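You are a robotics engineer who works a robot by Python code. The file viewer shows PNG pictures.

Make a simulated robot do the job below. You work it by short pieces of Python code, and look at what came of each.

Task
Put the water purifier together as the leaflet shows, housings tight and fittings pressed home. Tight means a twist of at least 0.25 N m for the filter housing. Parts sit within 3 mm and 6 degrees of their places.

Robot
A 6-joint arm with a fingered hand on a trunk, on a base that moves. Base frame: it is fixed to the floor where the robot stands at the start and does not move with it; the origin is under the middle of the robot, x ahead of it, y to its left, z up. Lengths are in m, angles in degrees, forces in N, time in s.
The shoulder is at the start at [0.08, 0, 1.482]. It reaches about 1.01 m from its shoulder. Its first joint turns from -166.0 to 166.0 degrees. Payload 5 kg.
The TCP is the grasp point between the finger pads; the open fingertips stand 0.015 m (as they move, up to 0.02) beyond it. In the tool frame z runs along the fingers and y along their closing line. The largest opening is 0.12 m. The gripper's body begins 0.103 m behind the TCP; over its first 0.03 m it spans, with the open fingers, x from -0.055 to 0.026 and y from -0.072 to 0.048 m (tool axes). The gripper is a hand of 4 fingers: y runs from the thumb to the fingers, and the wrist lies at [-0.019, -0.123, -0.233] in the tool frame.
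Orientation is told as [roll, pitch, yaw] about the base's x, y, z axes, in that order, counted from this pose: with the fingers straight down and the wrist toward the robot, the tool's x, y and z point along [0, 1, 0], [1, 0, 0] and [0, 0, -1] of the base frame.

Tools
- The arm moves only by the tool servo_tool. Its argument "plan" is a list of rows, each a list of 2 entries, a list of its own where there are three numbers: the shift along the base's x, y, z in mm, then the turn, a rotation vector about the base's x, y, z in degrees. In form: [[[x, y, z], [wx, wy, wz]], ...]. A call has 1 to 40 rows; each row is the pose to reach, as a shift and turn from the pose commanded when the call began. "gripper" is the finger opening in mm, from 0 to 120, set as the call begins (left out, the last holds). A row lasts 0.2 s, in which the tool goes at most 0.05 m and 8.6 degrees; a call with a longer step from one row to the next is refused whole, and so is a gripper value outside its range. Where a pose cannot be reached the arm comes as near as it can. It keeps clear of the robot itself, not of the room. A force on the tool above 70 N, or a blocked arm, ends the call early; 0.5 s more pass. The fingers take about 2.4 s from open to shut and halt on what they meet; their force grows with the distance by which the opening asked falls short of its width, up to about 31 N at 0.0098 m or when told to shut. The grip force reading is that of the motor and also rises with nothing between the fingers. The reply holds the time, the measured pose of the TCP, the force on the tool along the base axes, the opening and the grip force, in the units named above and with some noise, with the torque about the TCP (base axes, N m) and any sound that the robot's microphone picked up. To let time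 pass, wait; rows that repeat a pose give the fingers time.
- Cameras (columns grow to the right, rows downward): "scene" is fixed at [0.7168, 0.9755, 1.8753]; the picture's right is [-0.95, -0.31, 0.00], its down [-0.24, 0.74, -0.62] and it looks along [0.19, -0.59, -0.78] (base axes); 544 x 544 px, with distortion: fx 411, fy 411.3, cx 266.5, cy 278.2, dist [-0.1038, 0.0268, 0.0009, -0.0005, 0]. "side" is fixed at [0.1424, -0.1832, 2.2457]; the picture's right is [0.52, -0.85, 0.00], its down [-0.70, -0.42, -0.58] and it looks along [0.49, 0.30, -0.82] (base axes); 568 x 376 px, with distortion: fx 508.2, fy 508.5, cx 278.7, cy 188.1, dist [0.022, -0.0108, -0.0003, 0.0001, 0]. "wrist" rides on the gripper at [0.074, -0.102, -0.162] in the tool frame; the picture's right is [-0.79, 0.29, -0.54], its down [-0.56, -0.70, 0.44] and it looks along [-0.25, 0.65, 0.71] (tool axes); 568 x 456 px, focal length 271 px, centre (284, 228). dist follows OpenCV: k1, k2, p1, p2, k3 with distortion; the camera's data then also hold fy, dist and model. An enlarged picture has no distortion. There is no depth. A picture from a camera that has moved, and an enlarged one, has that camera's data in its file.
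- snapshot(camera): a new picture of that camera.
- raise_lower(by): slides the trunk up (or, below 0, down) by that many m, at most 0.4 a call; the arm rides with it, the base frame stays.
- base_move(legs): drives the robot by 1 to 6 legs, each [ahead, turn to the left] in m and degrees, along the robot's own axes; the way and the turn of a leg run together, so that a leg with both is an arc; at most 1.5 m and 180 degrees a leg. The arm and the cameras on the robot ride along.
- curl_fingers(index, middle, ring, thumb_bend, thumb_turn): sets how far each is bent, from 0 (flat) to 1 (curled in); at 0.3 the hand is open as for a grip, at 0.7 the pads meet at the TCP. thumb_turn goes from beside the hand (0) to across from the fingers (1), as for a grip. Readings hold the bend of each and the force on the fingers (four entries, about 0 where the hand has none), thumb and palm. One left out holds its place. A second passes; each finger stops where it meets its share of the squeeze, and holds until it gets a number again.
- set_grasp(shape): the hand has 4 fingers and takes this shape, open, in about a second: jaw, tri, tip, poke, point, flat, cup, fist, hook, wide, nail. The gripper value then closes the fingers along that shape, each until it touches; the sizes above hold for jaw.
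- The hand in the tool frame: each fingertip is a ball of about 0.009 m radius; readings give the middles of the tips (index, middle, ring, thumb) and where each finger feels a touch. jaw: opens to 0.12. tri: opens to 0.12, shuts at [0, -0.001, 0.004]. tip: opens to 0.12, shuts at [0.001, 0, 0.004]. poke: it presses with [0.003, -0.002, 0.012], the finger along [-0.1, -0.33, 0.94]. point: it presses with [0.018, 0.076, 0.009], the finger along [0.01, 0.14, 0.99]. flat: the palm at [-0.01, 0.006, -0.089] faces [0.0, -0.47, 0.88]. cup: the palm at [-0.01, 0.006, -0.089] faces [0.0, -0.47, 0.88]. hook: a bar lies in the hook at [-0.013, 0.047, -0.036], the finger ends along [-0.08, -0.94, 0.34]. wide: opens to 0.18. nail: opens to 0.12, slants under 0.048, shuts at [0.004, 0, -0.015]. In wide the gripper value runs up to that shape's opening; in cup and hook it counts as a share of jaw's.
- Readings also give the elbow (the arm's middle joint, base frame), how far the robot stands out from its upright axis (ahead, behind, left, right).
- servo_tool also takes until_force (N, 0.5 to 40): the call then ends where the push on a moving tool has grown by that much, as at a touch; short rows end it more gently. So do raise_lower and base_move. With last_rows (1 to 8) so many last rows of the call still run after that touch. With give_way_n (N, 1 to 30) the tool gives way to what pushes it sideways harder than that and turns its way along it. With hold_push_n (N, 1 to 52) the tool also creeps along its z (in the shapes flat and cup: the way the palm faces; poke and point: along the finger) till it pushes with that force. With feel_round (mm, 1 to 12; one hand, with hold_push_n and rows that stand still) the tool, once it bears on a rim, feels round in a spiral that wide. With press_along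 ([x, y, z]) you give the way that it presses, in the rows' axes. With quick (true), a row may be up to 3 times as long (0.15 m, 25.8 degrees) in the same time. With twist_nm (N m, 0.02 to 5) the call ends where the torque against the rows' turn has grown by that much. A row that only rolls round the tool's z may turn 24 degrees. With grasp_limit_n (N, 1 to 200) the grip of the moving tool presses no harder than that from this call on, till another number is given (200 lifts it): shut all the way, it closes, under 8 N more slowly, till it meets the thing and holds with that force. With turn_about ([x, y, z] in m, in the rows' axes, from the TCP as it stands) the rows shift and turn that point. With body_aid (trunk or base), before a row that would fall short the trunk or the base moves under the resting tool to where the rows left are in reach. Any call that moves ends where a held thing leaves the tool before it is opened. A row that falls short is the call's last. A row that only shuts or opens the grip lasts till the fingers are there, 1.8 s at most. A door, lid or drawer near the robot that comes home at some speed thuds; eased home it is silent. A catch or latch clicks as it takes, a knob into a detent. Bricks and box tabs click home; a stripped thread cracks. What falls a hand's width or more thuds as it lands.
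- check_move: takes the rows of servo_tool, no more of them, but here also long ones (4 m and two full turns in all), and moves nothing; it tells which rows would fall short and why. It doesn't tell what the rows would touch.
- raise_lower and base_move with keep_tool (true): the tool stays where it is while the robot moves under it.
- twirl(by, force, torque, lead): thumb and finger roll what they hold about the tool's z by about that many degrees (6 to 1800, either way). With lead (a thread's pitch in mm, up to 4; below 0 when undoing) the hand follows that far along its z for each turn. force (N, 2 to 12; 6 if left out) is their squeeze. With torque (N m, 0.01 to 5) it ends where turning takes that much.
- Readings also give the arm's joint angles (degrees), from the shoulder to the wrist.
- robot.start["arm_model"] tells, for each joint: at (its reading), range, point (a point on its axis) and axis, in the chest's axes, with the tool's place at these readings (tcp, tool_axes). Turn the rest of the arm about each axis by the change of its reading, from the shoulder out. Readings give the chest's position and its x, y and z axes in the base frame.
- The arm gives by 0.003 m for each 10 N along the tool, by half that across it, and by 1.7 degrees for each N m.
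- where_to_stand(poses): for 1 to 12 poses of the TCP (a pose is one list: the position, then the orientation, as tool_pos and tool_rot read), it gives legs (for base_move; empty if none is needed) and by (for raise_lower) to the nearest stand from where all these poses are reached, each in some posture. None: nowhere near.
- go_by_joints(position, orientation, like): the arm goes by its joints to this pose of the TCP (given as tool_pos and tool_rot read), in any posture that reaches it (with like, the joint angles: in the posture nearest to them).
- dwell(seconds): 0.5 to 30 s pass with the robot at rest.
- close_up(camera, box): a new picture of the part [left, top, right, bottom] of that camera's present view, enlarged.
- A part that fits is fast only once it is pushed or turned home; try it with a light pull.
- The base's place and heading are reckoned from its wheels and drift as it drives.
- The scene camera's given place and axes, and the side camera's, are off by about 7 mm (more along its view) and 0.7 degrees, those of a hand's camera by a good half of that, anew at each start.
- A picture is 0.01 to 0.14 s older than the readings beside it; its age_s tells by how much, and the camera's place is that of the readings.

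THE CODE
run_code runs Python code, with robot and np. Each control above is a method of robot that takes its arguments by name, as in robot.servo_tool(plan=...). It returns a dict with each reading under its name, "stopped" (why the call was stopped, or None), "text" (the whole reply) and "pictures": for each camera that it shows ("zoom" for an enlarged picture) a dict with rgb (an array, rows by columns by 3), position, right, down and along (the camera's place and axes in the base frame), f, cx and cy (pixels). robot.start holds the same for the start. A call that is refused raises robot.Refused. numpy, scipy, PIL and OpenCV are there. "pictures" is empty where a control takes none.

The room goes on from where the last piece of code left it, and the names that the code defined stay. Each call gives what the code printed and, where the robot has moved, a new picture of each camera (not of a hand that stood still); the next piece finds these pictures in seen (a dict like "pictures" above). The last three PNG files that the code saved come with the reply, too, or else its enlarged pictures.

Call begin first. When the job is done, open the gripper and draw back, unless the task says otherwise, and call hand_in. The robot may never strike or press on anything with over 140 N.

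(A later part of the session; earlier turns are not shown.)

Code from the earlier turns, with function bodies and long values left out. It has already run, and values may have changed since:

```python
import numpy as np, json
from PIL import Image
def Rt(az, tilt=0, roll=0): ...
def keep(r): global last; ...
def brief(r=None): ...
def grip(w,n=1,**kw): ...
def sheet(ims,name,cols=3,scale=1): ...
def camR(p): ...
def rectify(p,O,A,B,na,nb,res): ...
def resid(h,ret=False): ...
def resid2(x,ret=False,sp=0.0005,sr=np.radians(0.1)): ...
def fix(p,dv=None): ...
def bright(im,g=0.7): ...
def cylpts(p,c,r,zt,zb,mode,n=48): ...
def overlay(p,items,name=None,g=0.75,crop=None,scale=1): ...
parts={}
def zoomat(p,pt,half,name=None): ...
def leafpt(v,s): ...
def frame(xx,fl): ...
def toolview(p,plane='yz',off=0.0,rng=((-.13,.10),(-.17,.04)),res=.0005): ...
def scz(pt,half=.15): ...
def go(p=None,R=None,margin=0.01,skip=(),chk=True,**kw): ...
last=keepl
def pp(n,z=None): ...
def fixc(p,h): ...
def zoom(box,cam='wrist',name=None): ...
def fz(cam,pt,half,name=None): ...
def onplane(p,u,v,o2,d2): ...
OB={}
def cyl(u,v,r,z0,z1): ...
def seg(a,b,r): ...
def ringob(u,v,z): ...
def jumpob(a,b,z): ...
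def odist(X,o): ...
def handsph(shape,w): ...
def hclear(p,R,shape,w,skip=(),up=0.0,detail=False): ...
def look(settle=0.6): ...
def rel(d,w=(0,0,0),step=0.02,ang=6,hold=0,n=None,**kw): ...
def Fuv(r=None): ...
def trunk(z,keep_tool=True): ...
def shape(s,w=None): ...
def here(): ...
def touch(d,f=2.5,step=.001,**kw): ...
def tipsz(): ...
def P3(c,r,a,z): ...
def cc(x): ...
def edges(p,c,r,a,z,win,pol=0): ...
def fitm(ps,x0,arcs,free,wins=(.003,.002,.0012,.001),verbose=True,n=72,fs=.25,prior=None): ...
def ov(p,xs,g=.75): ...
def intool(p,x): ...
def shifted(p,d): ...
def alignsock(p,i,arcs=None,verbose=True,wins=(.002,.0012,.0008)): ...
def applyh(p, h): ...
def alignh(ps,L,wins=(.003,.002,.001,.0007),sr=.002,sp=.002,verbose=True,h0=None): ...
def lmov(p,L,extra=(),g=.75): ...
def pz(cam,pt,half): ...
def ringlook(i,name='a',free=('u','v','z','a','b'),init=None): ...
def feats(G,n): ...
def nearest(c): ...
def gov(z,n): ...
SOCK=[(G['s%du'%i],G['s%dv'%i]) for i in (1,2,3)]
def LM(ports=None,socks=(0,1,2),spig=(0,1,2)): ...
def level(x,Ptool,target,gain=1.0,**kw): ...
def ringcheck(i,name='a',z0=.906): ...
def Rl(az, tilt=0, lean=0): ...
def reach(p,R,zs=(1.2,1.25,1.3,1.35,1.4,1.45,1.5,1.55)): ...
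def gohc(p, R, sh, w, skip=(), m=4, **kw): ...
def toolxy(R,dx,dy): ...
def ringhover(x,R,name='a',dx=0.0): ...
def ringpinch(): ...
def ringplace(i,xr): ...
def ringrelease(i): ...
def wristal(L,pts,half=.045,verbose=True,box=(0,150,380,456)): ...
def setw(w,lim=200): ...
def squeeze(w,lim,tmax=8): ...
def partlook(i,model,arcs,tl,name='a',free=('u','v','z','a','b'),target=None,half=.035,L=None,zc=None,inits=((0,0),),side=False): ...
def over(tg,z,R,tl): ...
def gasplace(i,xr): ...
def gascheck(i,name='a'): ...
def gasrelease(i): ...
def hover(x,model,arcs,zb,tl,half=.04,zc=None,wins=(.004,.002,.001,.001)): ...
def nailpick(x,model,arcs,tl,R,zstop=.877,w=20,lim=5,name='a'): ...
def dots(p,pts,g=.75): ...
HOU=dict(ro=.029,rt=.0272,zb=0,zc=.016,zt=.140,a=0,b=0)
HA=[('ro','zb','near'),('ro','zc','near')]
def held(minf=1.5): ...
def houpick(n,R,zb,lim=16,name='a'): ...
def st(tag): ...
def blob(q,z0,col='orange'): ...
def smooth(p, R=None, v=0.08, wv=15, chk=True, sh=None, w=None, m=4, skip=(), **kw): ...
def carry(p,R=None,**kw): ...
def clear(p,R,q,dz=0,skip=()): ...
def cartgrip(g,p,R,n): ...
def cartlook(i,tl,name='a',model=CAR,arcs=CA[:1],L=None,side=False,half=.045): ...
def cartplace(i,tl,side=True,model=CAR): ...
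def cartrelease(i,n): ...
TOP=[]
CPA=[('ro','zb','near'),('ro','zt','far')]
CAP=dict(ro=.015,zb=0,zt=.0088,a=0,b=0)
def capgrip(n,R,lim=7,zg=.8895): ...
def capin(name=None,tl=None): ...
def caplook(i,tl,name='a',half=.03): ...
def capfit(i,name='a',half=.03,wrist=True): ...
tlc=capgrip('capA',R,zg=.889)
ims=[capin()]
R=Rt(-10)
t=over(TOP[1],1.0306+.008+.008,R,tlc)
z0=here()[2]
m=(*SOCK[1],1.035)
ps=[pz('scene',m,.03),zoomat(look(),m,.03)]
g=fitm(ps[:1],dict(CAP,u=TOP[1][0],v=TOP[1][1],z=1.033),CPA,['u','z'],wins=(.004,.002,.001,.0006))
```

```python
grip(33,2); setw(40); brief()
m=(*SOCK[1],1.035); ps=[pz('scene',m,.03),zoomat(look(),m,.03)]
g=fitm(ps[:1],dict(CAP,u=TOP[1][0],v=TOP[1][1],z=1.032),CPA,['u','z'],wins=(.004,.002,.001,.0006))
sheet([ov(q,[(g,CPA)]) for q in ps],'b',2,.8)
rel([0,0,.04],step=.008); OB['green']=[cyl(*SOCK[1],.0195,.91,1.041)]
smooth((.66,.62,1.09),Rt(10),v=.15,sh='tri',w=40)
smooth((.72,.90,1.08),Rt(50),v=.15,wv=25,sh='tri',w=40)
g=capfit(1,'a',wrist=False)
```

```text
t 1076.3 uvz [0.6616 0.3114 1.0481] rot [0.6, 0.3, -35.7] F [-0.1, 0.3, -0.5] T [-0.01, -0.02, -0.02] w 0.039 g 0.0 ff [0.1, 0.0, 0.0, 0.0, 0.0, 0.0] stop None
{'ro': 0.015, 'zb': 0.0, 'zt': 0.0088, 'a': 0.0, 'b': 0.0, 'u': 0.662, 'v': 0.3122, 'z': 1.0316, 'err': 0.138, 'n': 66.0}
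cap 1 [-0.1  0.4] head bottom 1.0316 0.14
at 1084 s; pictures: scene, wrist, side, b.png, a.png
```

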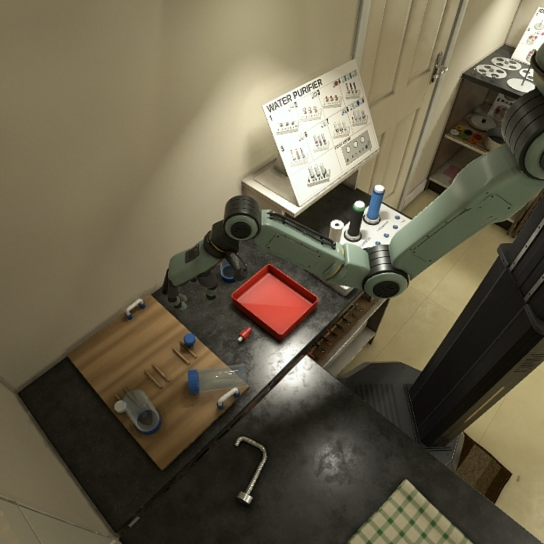

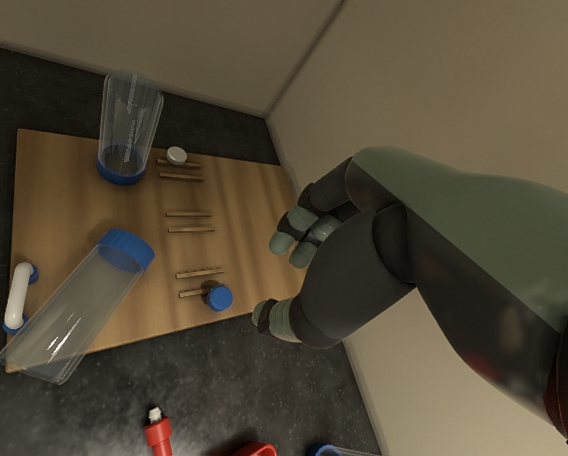

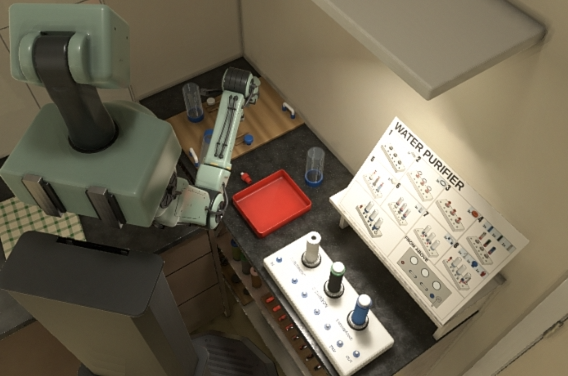

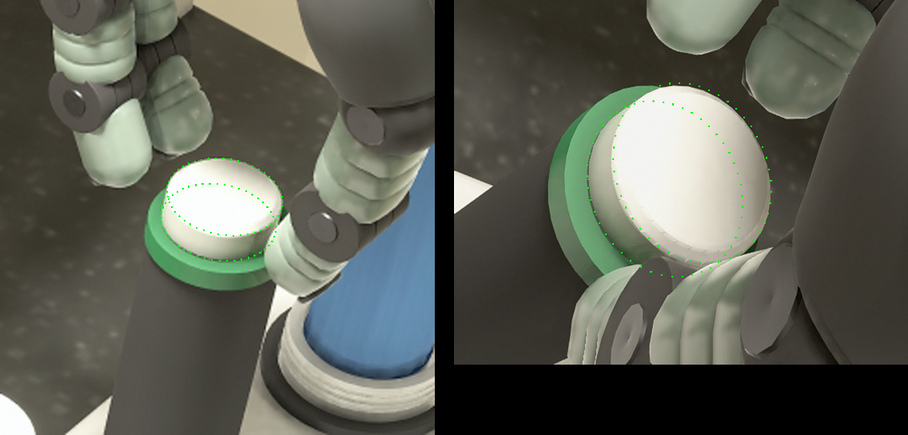

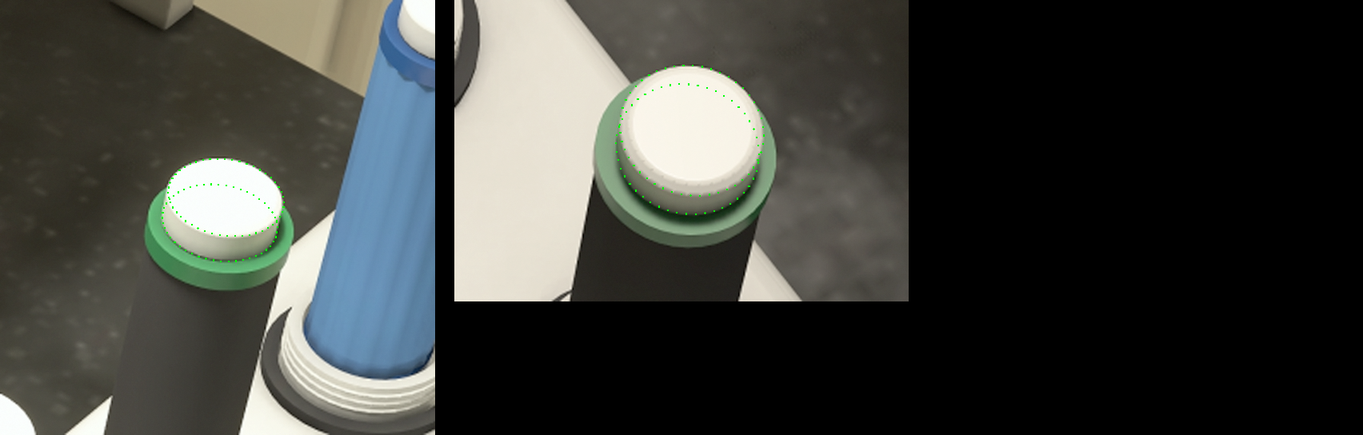

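```python
x=parts['capC']; print(OB['rails'])
for az in (50,60,70,80):
  for lean in (0,-8):
    R=Rl(az,0,lean); print(az,lean,reach((x['u'],x['v'],.889),R),reach((x['u'],x['v'],.96),R),hclear((x['u'],x['v'],.890),R,'tri',36,skip=('capC','board','top'),up=.06,detail=True))
p=look(); z=zoomat(p,(x['u'],x['v']-.02,.88),.06)
Image.fromarray(bright(z['rgb'])).save('a.png')
import inspect
```

```text
[('s', array([0.705, 0.946, 0.871]), array([0.768, 0.946, 0.871]), 0.004), ('s', array([0.705, 0.972, 0.871]), array([0.768, 0.972, 0.871]), 0.004), ('s', array([0.705, 1.041, 0.871]), array([0.768, 1.041, 0.871]), 0.004), ('s', array([0.705, 1.066, 0.871]), array([0.768, 1.066, 0.871]), 0.004), ('s', array([0.705, 1.137, 0.871]), array([0.768, 1.137, 0.871]), 0.004), ('s', array([0.705, 1.162, 0.871]), array([0.768, 1.162, 0.871]), 0.004)]
50 0 [1.2, 1.25, 1.3, 1.35] [1.2, 1.25, 1.3, 1.35, 1.4] [('hB', 1.3), ('rails', 3.9), ('back', 107.8)]
50 -8 [1.2, 1.25, 1.3, 1.35] [1.2, 1.25, 1.3, 1.35, 1.4] [('rails', 3.7), ('hB', 12.4), ('hA', 106.0)]
60 0 [1.2, 1.25, 1.3, 1.35] [1.2, 1.25, 1.3, 1.35, 1.4] [('rails', 3.0), ('hB', 6.0), ('back', 104.8)]
60 -8 [1.2, 1.25, 1.3] [1.2, 1.25, 1.3, 1.35, 1.4] [('rails', 3.3), ('hB', 20.0), ('hA', 105.6)]
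70 0 [1.2, 1.25, 1.3] [1.2, 1.25, 1.3, 1.35, 1.4] [('rails', 1.9), ('hB', 11.6), ('back', 99.4)]
70 -8 [1.2, 1.25] [1.2, 1.25, 1.3, 1.35] [('rails', 2.1), ('hB', 26.8), ('back', 101.3)]
80 0 [1.2, 1.25] [1.2, 1.25, 1.3, 1.35] [('rails', 1.3), ('hB', 17.6), ('back', 94.9)]
80 -8 [] [1.2, 1.25] [('rails', 1.4), ('hB', 32.4), ('back', 95.8)]
at 1085 s; pictures: scene, wrist, side, a.png
```

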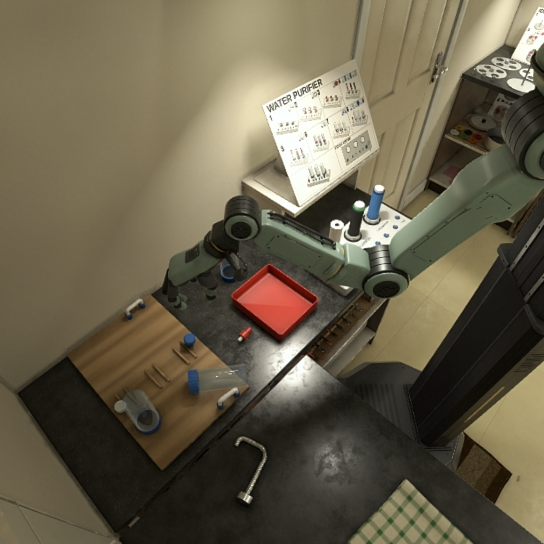

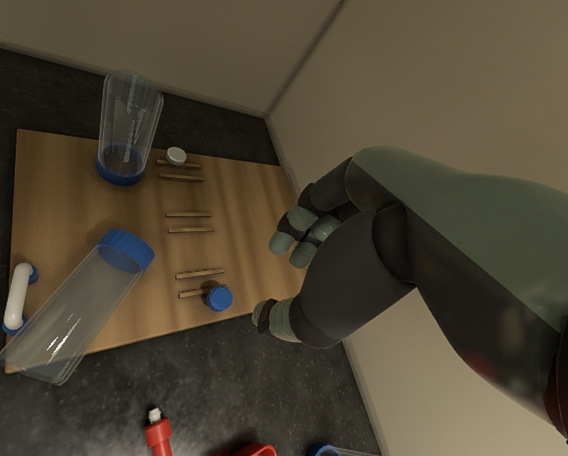

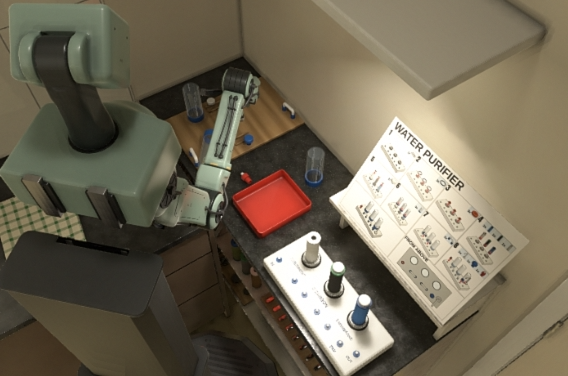

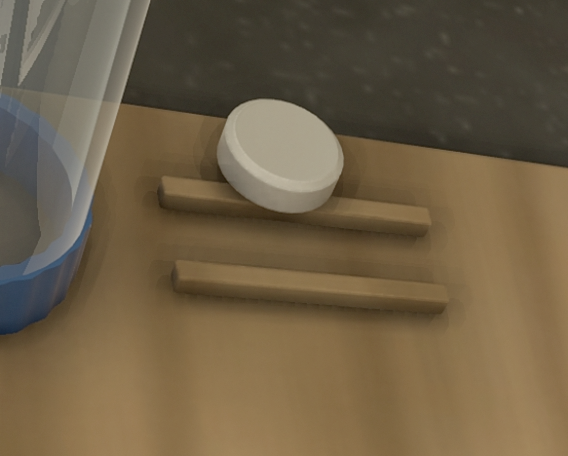

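```python
x=parts['capC']; R=Rt(76)
trunk(1.42); setw(36)
smooth((.80,1.06,1.0),Rt(65),v=.1,sh='tri',w=36); trunk(1.24)
smooth((.78,1.15,.97),R,v=.08,sh='tri',w=36)
smooth((x['u'],x['v'],.95),R,v=.06,sh='tri',w=36,m=10)
smooth((x['u'],x['v'],.925),R,v=.06,sh='tri',w=36,m=10)
c=(.65,1.13,1.0); sheet([fz('scene',c,.15)['rgb'],fz('side',c,.15)['rgb']],'a',2,1); brief()
```

```text
t 1098.9 uvz [0.7277 1.173  0.9252] rot [0.0, -0.3, 50.5] F [0.5, -0.3, 0.4] T [-0.02, 0.01, 0.01] w 0.0368 g 0.1 ff [0.0, 0.1, 0.0, 0.0, 0.0, 0.0] stop None
at 1099 s; pictures: scene, wrist, side, a.png
```

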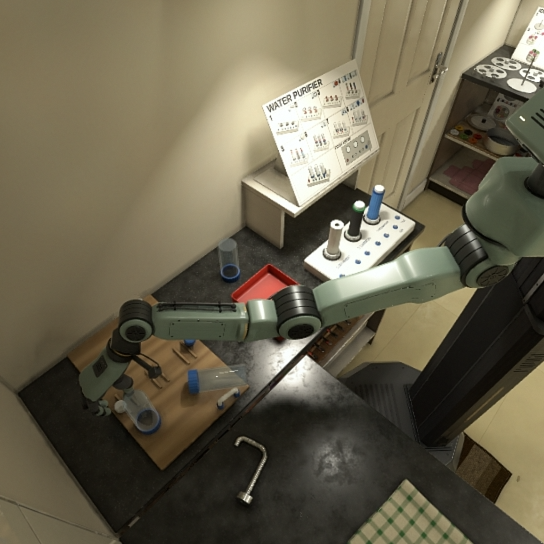

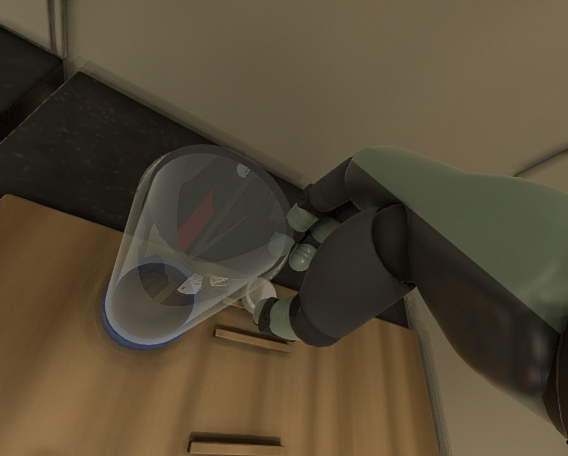

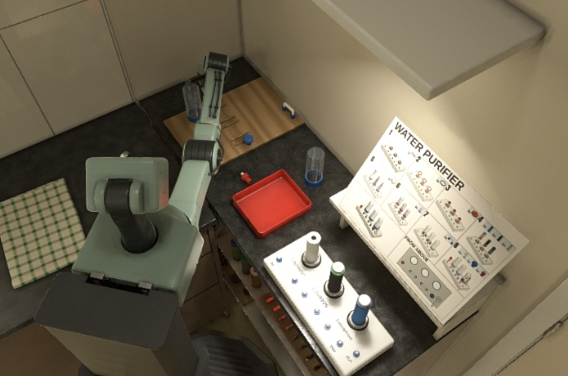

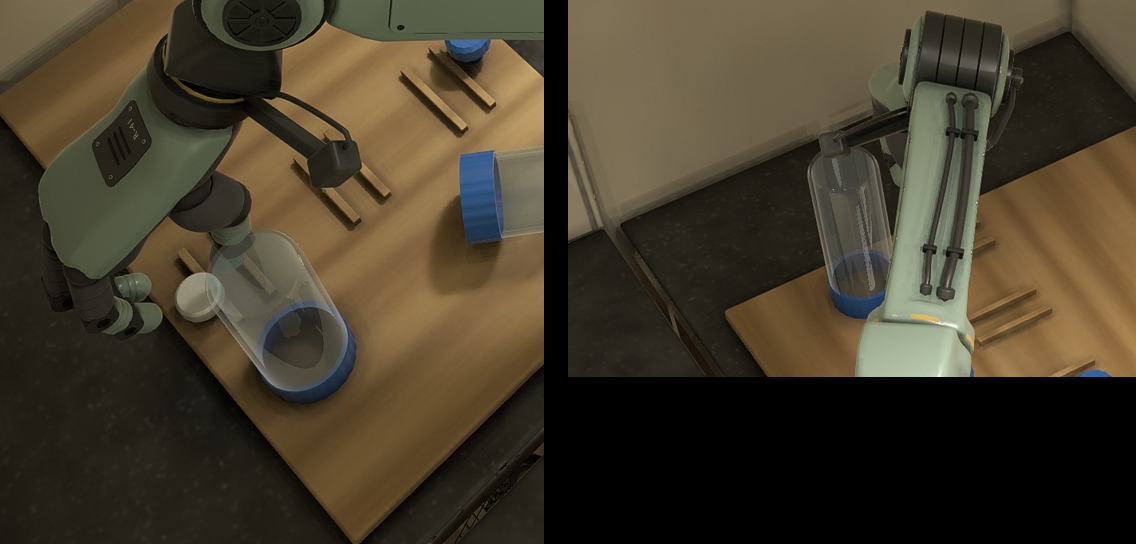

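```python
g0=fitm([z],dict(CAP,u=x['u'],v=x['v'],z=.8775),CPA,['u','v'],wins=(.003,.002,.001,.0007))
p=look(); z1=zoomat(p,(x['u'],x['v'],.883),.035)
g1=fitm([z1],dict(g0),CPA,['u','v'],wins=(.003,.002,.001,.0007)); print(intool(p,g1)*1000)
sheet([ov(z,[(g0,CPA)]),ov(z1,[(g1,CPA)])],'a',2,1)
```

```text
{'ro': 0.015, 'zb': 0.0, 'zt': 0.0088, 'a': 0.0, 'b': 0.0, 'u': 0.7306, 'v': 1.1727, 'z': 0.8775, 'err': 0.0848, 'n': 72.0}
{'ro': 0.015, 'zb': 0.0, 'zt': 0.0088, 'a': 0.0, 'b': 0.0, 'u': 0.7311, 'v': 1.1706, 'z': 0.8775, 'err': 0.0801, 'n': 61.0}
[-2.6472 -0.8944 49.3714]
at 1100 s; pictures: scene, wrist, side, a.png
```

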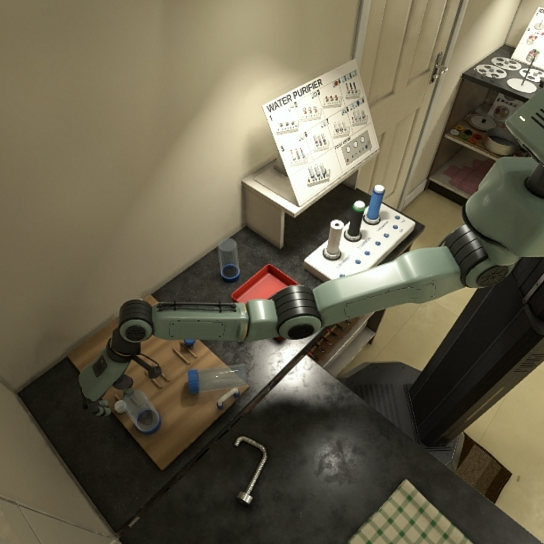

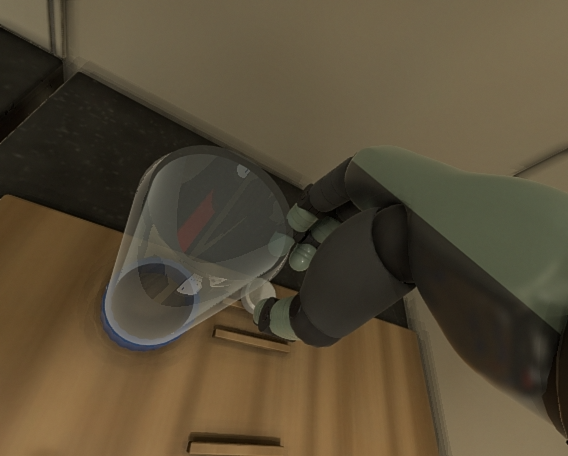

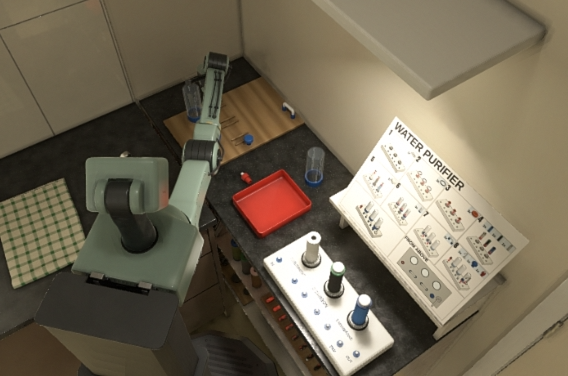

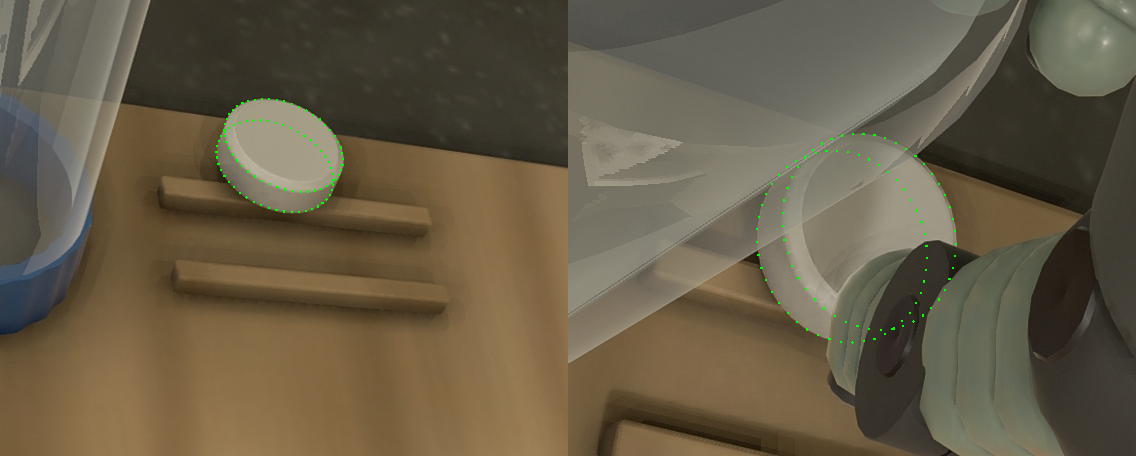

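```python
parts['capC'].update(u=g1['u'],v=g1['v'])
tlc=capgrip('capC',R,zg=.890)
held(); del OB['capC']
carry((here()[0],here()[1],.93),v=.03)
carry((.79,1.14,.96),v=.05,sh='tri',w=24,m=8)
im=capin(); Image.fromarray(im).save('b.png')
```

```text
{'ro': 0.015, 'zb': 0.0, 'zt': 0.0088, 'a': 0.0, 'b': 0.0, 'u': 0.7311, 'v': 1.1706, 'z': 0.8775, 'err': 0.0894, 'n': 64.0}
corr [ 2.7071 -0.3194]
{'ro': 0.015, 'zb': 0.0, 'zt': 0.0088, 'a': 0.0, 'b': 0.0, 'u': 0.7304, 'v': 1.1711, 'z': 0.8775, 'err': 0.1053, 'n': 62.0}
in tool [ 0.8165 -1.2126 29.3351]
t 1104.1 uvz [0.731  1.1725 0.8895] rot [0.0, -0.2, 50.6] F [1.3, 0.9, 1.2] T [-0.06, 0.04, -0.01] w 0.0369 g 0.1 ff [0.0, 0.0, 0.0, 0.0, 1.7, 0.0] stop None
t 1106.2 uvz [0.731  1.1727 0.8882] rot [-0.1, -0.3, 50.5] F [-0.7, 0.2, 0.0] T [-0.01, 0.0, 0.03] w 0.0226 g 3.5 ff [1.7, 1.4, 0.0, 0.0, 3.4, 0.1] stop None
[[12.4, 19.8, 5.7], [-0.2, -22.1, 3.9]]
t 1107.9 uvz [0.731  1.1727 0.8881] rot [-0.1, -0.3, 50.5] F [-0.3, 0.0, -0.7] T [-0.01, -0.01, 0.01] w 0.0206 g 7.0 ff [4.3, 2.7, 0.0, 0.1, 7.2, 0.1] stop None
[[11.2, 18.5, 4.6], [0.0, -21.3, 4.3]]
{'ro': 0.015, 'zb': 0.0, 'zt': 0.0088, 'a': 0.0, 'b': 0.0, 'u': 0.7311, 'v': 1.1731, 'z': 0.8775, 'err': 0.0504, 'n': 50.0}
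gripped, in tool [ 0.7095  0.6091 11.542 ]
t 1110.9 uvz [0.731  1.1696 0.8999] rot [-0.1, -0.3, 50.4] F [0.3, -0.7, -0.2] T [-0.03, -0.02, -0.01] w 0.0197 g 7.2 ff [3.8, 3.0, 0.1, 0.0, 7.2, 0.1] stop None
in tool [ 0.4  0.4 11.5] tilt(tool x,y) [0.7 2.1] 0.05 50 w 0.0197
at 1116 s; pictures: scene, wrist, side, a.png, b.png
```

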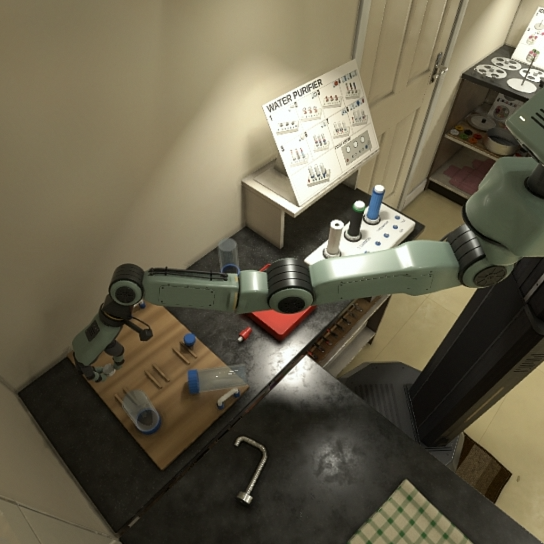

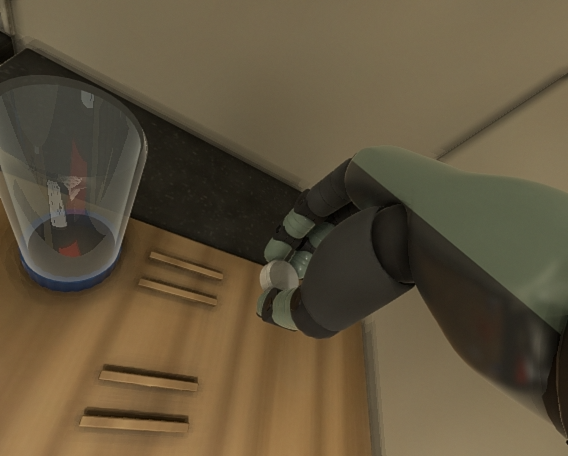

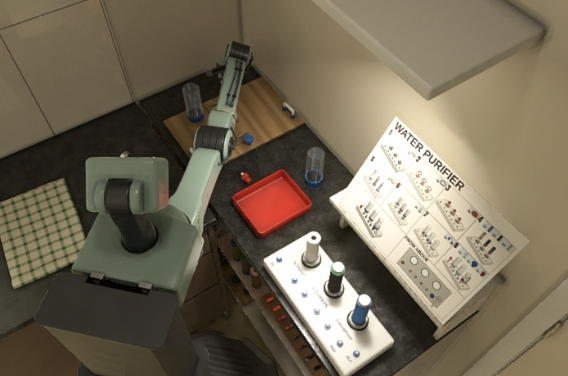

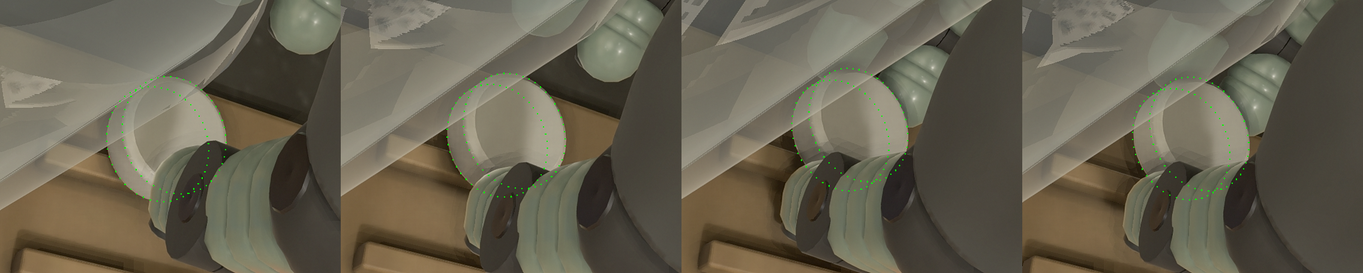

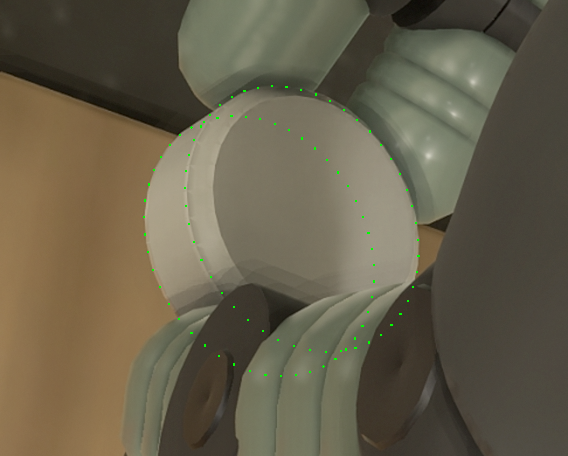

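```python
tlc=np.array([.0004,.0004,.0115])
carry((.80,1.0,.96),Rt(50),v=.06,sh='tri',w=24)
trunk(1.38); held()
carry((.72,.84,.96),Rt(20),v=.06,wv=20,sh='tri',w=24)
trunk(1.54); held()
carry((.66,.62,1.08),Rt(0),v=.07,sh='tri',w=24)
R=Rt(-5); t=over(TOP[0],1.0306+.008+.008,R,tlc)
carry((t[0],t[1],1.08),R,v=.07,sh='tri',w=24); capin()
carry(t,R,v=.03)
o=caplook(0,tlc); brief()
```

```text
in tool [ 0.4  1.  11.5] tilt(tool x,y) [0.6 1.8] 0.04 53 w 0.0211
 cap-top mm [-1.4 -0.7] top [-0.5 -0.1] 0.05 0.07
 cap-top mm [-1.2 -0.7] top [ 0.7 -0.6] 0.11 0.06
 cap-top mm [-1.3 -1.2] top [-0.   0.4] 0.07 0.07
pred [-2.4 -0.8] head bottom z 1.0464
t 1139.9 uvz [0.6594 0.4208 1.058 ] rot [0.0, -0.2, -30.8] F [-0.7, 0.5, 0.4] T [0.04, 0.0, 0.01] w 0.0211 g 6.5 ff [3.8, 4.0, 0.1, 0.1, 7.2, 0.1] stop None
at 1140 s; pictures: scene, wrist, side, a.png
```

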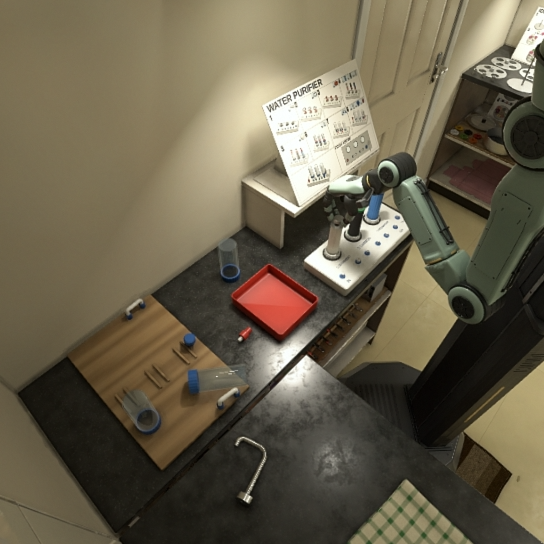

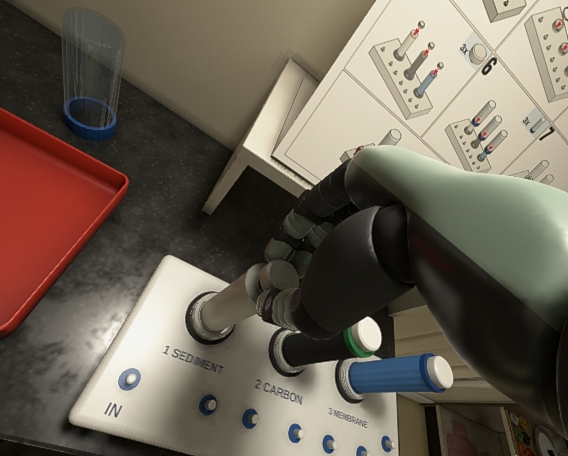

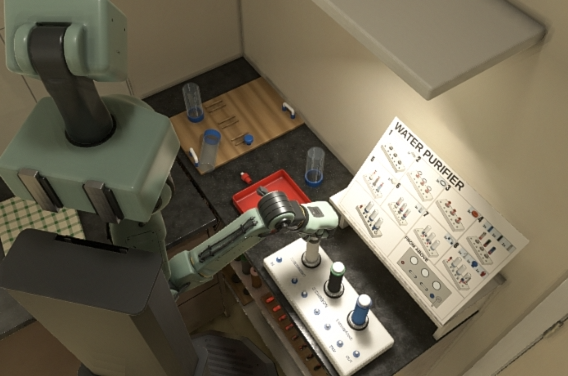

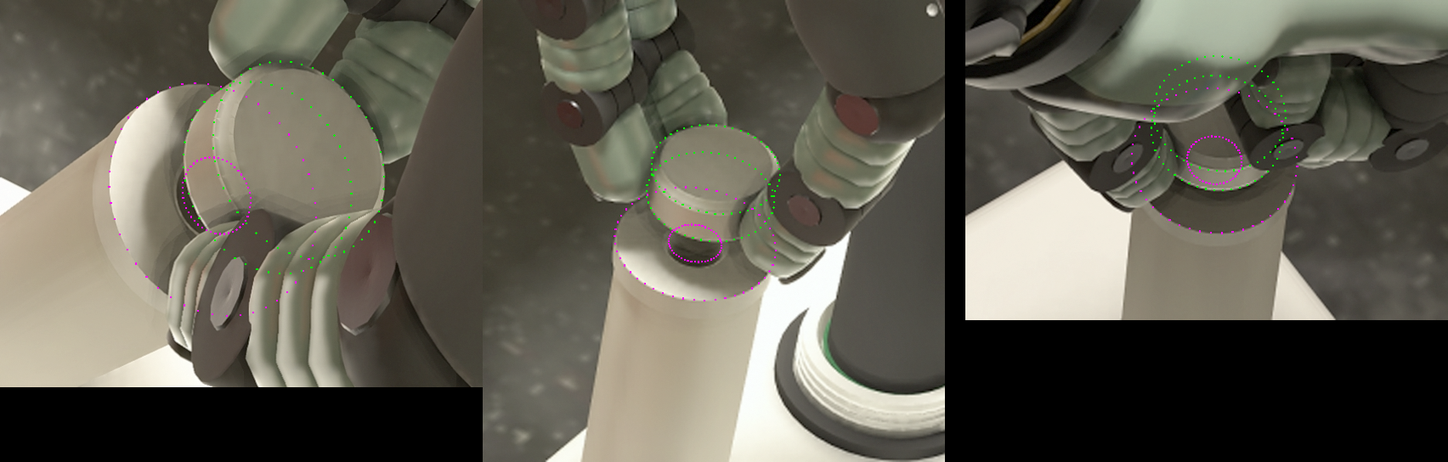

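```python
rel([.0013,.0009,-.004],n=2); z0=here()[2]
touch([0,0,-.015],f=3,step=.0006); keep(robot.dwell(seconds=.5)); brief(); print('went down',z0-here()[2]+.004, 'head bottom',here()[2]-tlc[2],last['touch'])
o=caplook(0,tlc,'b')
assert np.abs(np.median(o,0)).max()<.001
grip(27,3,grasp_limit_n=200); grip(33,2); setw(40)
m=(*SOCK[0],1.035); ps=[pz('scene',m,.03),zoomat(look(),m,.03)]
g=fitm(ps[:1],dict(CAP,u=TOP[0][0],v=TOP[0][1],z=1.032),CPA,['u','z'],wins=(.004,.002,.001,.0006))
sheet([ov(q,[(g,CPA)]) for q in ps],'a',2,.8)
```

```text
t 1144.7 uvz [0.6619 0.4219 1.0485] rot [0.0, -0.3, -30.8] F [-1.1, -0.4, 1.6] T [0.02, -0.01, -0.01] w 0.0224 g 7.0 ff [4.4, 4.7, 0.0, 0.0, 7.7, 0.0] stop None
went down 0.009000000000000116 head bottom 1.037 [[0.0081, 0.0132, 0.0045], [-0.0092, 0.0135, 0.0063], None, [0.0, -0.014, 0.0028]]
 cap-top mm [-0.6  0.2] top [ 1.4 -0.8] 0.06 0.1
 cap-top mm [-0.4  1. ] top [ 0.5 -0.7] 0.1 0.05
 cap-top mm [-0.3 -1.1] top [-0.   0.3] 0.06 0.07
pred [ 0.4 -0.2] head bottom z 1.0377
{'ro': 0.015, 'zb': 0.0, 'zt': 0.0088, 'a': 0.0, 'b': 0.0, 'u': 0.6616, 'v': 0.4223, 'z': 1.0314, 'err': 0.0467, 'n': 66.0}
at 1149 s; pictures: scene, wrist, side, b.png, a.png
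```

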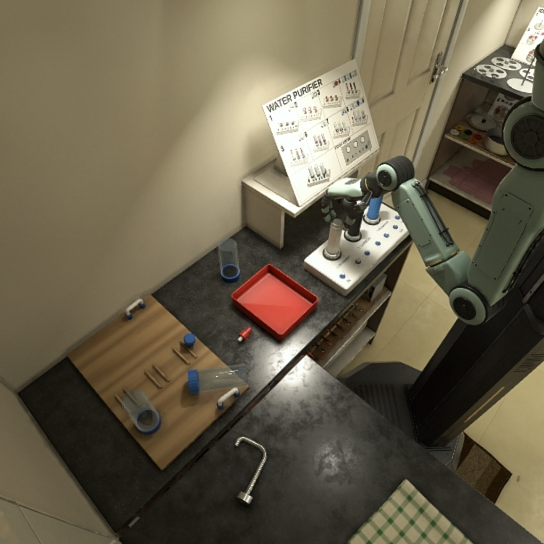

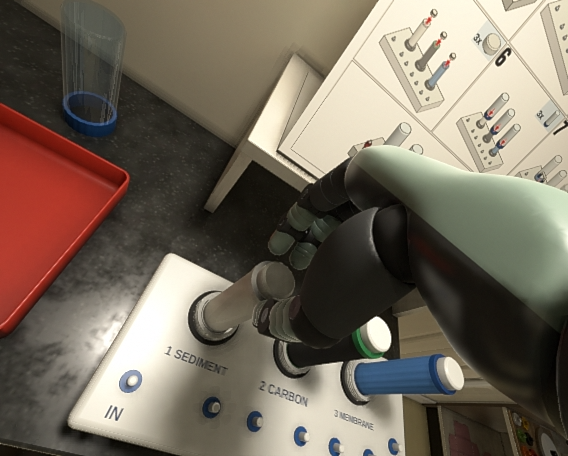

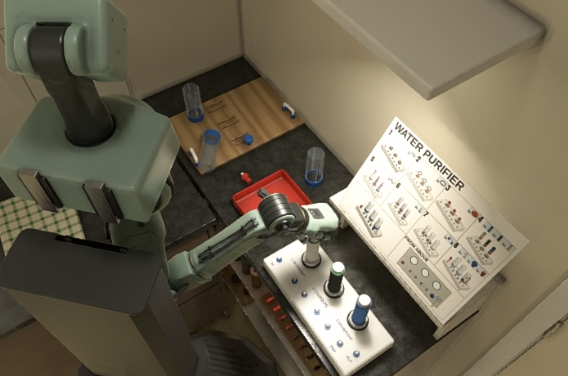

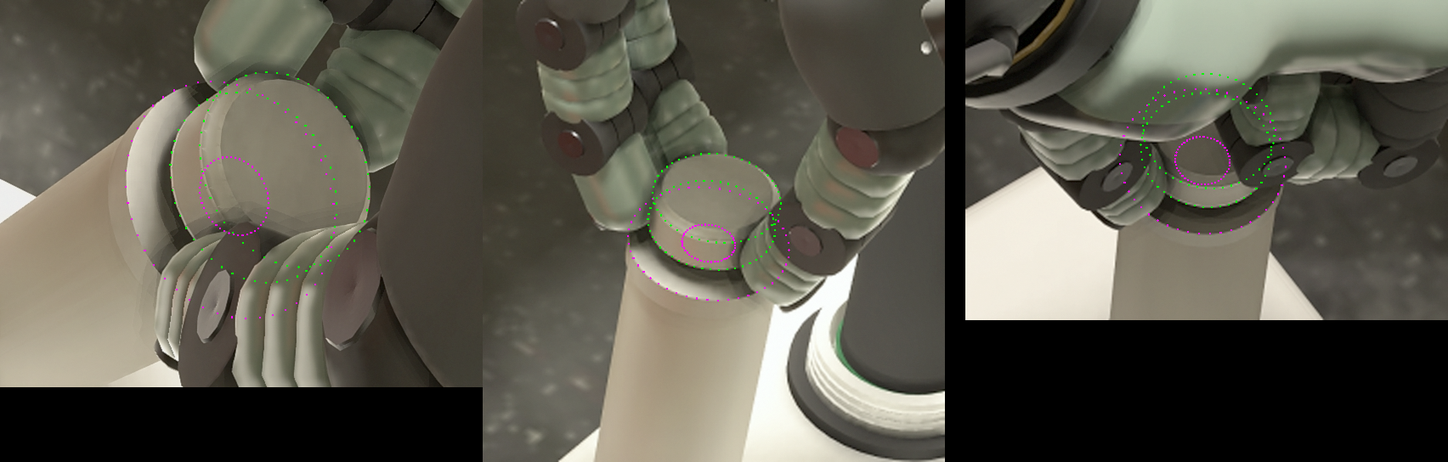

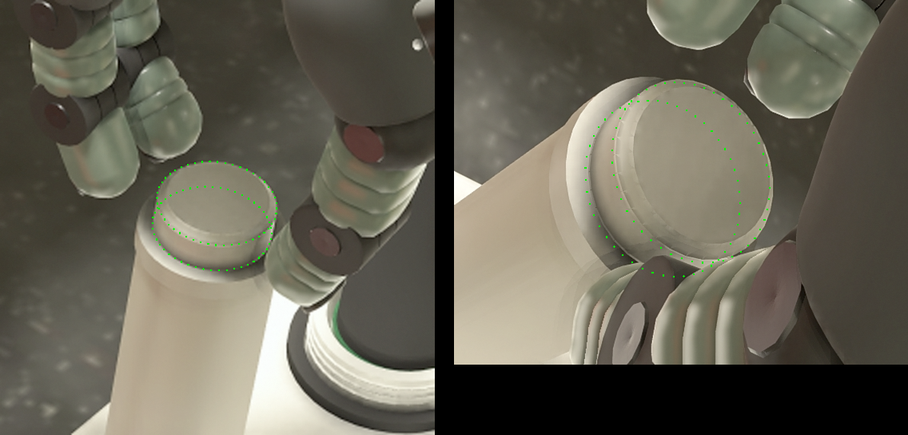

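```python
rel([0,0,.035],step=.008); OB['white']=[cyl(*SOCK[0],.0195,.91,1.041)]
shape('tip'); grip(0,3,grasp_limit_n=6); keep(robot.dwell(seconds=1)); brief(); print(tipsz())
def sounds():
    return [l for l in last['text'].split('\n') if any(k in l.lower() for k in ('sound','heard','click','thud','crack','mic'))]
def press(f=15,depth=.03,f0=2.5):
    touch([0,0,-depth],f=f0,step=.001); keep(robot.dwell(seconds=.5)); z0=here()[2]; f_0=last['mean force'][2]
    r=touch([0,0,-.012],f=f,step=.0006); s=sounds(); keep(robot.dwell(seconds=.5)); s+=sounds()
    print('touch z',round(z0,4),'F',f_0,'-> z',round(here()[2],4),'F',last['mean force'],s)
for i,az in ((0,-5),(1,-10),(2,-15)):
    R=Rt(az); smooth((TOP[i][0]+.0005,TOP[i][1],1.08),R,sh='tip',w=0); smooth((TOP[i][0]+.0005,TOP[i][1],1.066),R)
    press(15,.02); rel([0,0,.025],step=.008)
```

```text
t 1157.2 uvz [0.6606 0.422  1.0812] rot [0.0, -0.2, -30.8] F [-0.2, 0.7, 0.5] T [-0.01, -0.01, -0.03] w 0.0 g 5.4 ff [0.0, 0.0, 0.0, 0.1, 0.0, 0.0] stop None
[[3.0, 5.1, 5.5], [0.0, -9.5, 4.2]]
touch z 1.0609 F 0.88 -> z 1.0608 F [-0.3, -0.08, 2.53] []
touch z 1.0613 F 0.74 -> z 1.0611 F [-0.54, -0.1, 4.25] []
touch z 1.0589 F 2.31 -> z 1.0597 F [-0.13, 0.22, 3.95] []
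at 1193 s; pictures: scene, wrist, side
```

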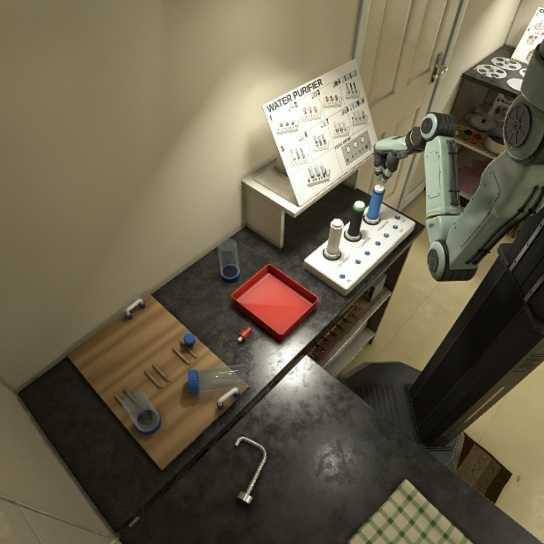

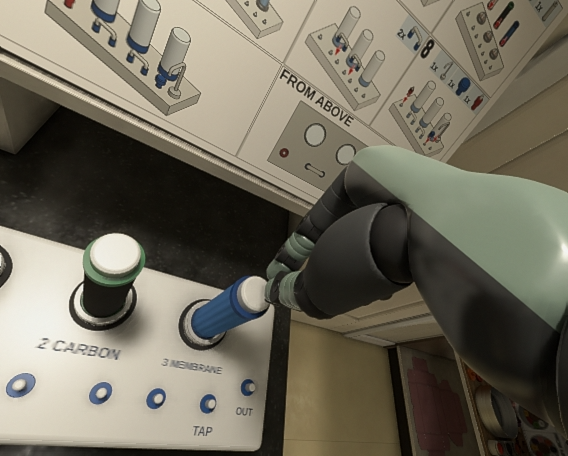

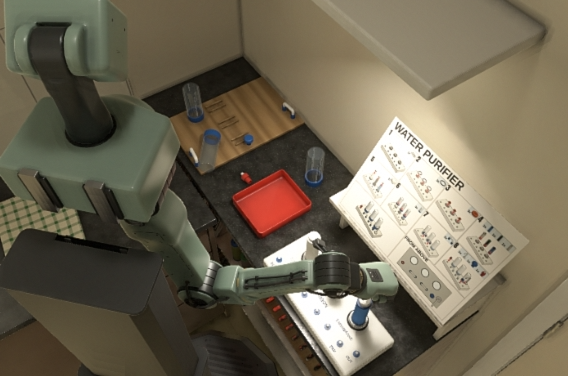

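```python
for i in range(3):
    for az in (-70,-50,-30,-10,10,30,50,70):
        R=Rt(az); print(i,az,reach((*SOCK[i],1.165),R,zs=(1.45,1.5,1.555)),reach((*SOCK[i],1.018),R,zs=(1.4,1.45,1.5,1.555)),hclear((*SOCK[i],1.018),R,'tri',66,skip=(['white','green','blue'][i],),up=.15,detail=True)[:2])
H=handsph('tri',50); print((H[:40]*1000).round(0).tolist())
```

```text
0 -70 [] [1.5, 1.555] [('green', 19.6), ('lshelf', 65.7)]
0 -50 [] [1.45, 1.5, 1.555] [('green', 33.3), ('lshelf', 51.7)]
0 -30 [1.555] [1.4, 1.45, 1.5] [('green', 39.1), ('lshelf', 42.7)]
0 -10 [1.555] [1.4, 1.45, 1.5, 1.555] [('lshelf', 31.9), ('green', 47.5)]
0 10 [1.555] [1.4, 1.45, 1.5, 1.555] [('lshelf', 27.7), ('green', 50.6)]
0 30 [] [1.45, 1.5, 1.555] [('lshelf', 31.4), ('green', 54.2)]
0 50 [] [1.5, 1.555] [('lshelf', 42.7), ('green', 46.5)]
0 70 [] [1.555] [('green', 31.9), ('lshelf', 47.1)]
1 -70 [] [1.45, 1.5, 1.555] [('blue', 19.4), ('white', 31.6)]
1 -50 [1.555] [1.4, 1.45, 1.5, 1.555] [('blue', 33.2), ('white', 46.0)]
1 -30 [1.555] [1.4, 1.45, 1.5, 1.555] [('blue', 38.9), ('lshelf', 42.1)]
1 -10 [1.555] [1.4, 1.45, 1.5, 1.555] [('lshelf', 31.3), ('blue', 47.3)]
1 10 [1.555] [1.45, 1.5, 1.555] [('lshelf', 27.1), ('blue', 50.5)]
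1 30 [] [1.5, 1.555] [('lshelf', 30.9), ('blue', 54.0)]
1 50 [] [1.555] [('white', 40.4), ('lshelf', 42.1)]
1 70 [] [] [('white', 30.4), ('blue', 31.8)]
2 -70 [1.555] [1.4, 1.45, 1.5, 1.555] [('green', 31.4), ('lshelf', 64.5)]
2 -50 [1.555] [1.4, 1.45, 1.5, 1.555] [('green', 45.9), ('lshelf', 50.5)]
2 -30 [1.555] [1.4, 1.45, 1.5, 1.555] [('lshelf', 41.5), ('green', 63.8)]
2 -10 [1.555] [1.4, 1.45, 1.5, 1.555] [('lshelf', 30.7), ('leaf', 65.7)]
2 10 [] [1.45, 1.5, 1.555] [('lshelf', 26.5), ('leaf', 61.5)]
2 30 [] [1.5, 1.555] [('lshelf', 30.3), ('green', 56.4)]
2 50 [] [1.555] [('green', 40.3), ('lshelf', 41.5)]
2 70 [] [] [('green', 30.3), ('lshelf', 46.2)]
[[11.0, 34.0, 5.0, 9.0], [11.0, 37.0, -1.0, 9.0], [10.0, 40.0, -6.0, 9.0], [10.0, 43.0, -12.0, 10.0], [10.0, 45.0, -22.0, 10.0], [10.0, 46.0, -32.0, 10.0], [10.0, 48.0, -42.0, 10.0], [11.0, 45.0, -60.0, 11.0], [12.0, 41.0, -78.0, 11.0], [13.0, 38.0, -96.0, 11.0], [0.0, -35.0, 4.0, 10.0], [0.0, -38.0, -4.0, 11.0], [0.0, -42.0, -12.0, 11.0], [0.0, -46.0, -20.0, 12.0], [0.0, -47.0, -34.0, 12.0], [0.0, -48.0, -47.0, 13.0], [0.0, -49.0, -60.0, 14.0], [2.0, -45.0, -79.0, 16.0], [3.0, -40.0, -97.0, 18.0], [5.0, -36.0, -115.0, 20.0], [-12.0, 34.0, 5.0, 9.0], [-12.0, 39.0, 1.0, 9.0], [-12.0, 45.0, -3.0, 9.0], [-12.0, 51.0, -7.0, 10.0], [-12.0, 54.0, -18.0, 10.0], [-12.0, 57.0, -29.0, 10.0], [-12.0, 60.0, -40.0, 10.0], [-12.0, 55.0, -59.0, 11.0], [-12.0, 49.0, -77.0, 11.0], [-12.0, 43.0, -96.0, 11.0], [-34.0, -8.0, -65.0, 9.0], [-34.0, -7.0, -58.0, 9.0], [-34.0, -5.0, -51.0, 9.0], [-34.0, -4.0, -44.0, 10.0], [-34.0, 7.0, -43.0, 10.0], [-34.0, 19.0, -41.0, 10.0], [-34.0, 30.0, -40.0, 10.0], [-34.0, 33.0, -59.0, 11.0], [-34.0, 35.0, -77.0, 11.0], [-34.0, 38.0, -96.0, 11.0]]
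at 1193 s; pictures: none, as the robot has not moved
```

```python
smooth((.66,.30,1.10),Rt(-10),sh='tip',w=0); smooth((.68,.58,1.10),Rt(5),v=.12,sh='tip',w=0)
shape('tri'); setw(70); trunk(1.48)
x=parts['hC']; R=Rt(15); zb=.8577
print(hclear((x['u'],x['v'],.973),R,'tri',70,skip=('hC',),up=.08,detail=True), reach((x['u'],x['v'],.973),R))
smooth((x['u'],x['v'],1.06),R,v=.1,sh='tri',w=70); smooth((x['u'],x['v'],1.03),R,sh='tri',w=70)
p=look(); z=zoomat(p,(x['u'],x['v'],zb+.07),.075); z2=zoomat(p,(x['u'],x['v'],zb+.01),.04)
g=fitm([z2],dict(HOU,u=x['u'],v=x['v'],z=zb),HA[:1],['u','v'])
sheet([ov(z,[(g,HA+[('rt','zt')])]),ov(z2,[(g,HA)])],'a',2,1); print(intool(p,g)*1000)
```

```text
[('wall', 37.3), ('tray', 72.5), ('top', 102.0)] [1.25, 1.3, 1.35, 1.4, 1.45, 1.5, 1.55]
{'ro': 0.0293, 'rt': 0.0278, 'zb': 0.0, 'zc': 0.019, 'zt': 0.14, 'a': 0.0, 'b': 0.0, 'u': 0.8556, 'v': 0.6826, 'z': 0.8577, 'err': 0.1345, 'n': 30.0}
[ -1.4801  -1.9272 171.322 ]
at 1208 s; pictures: scene, wrist, side, a.png
```

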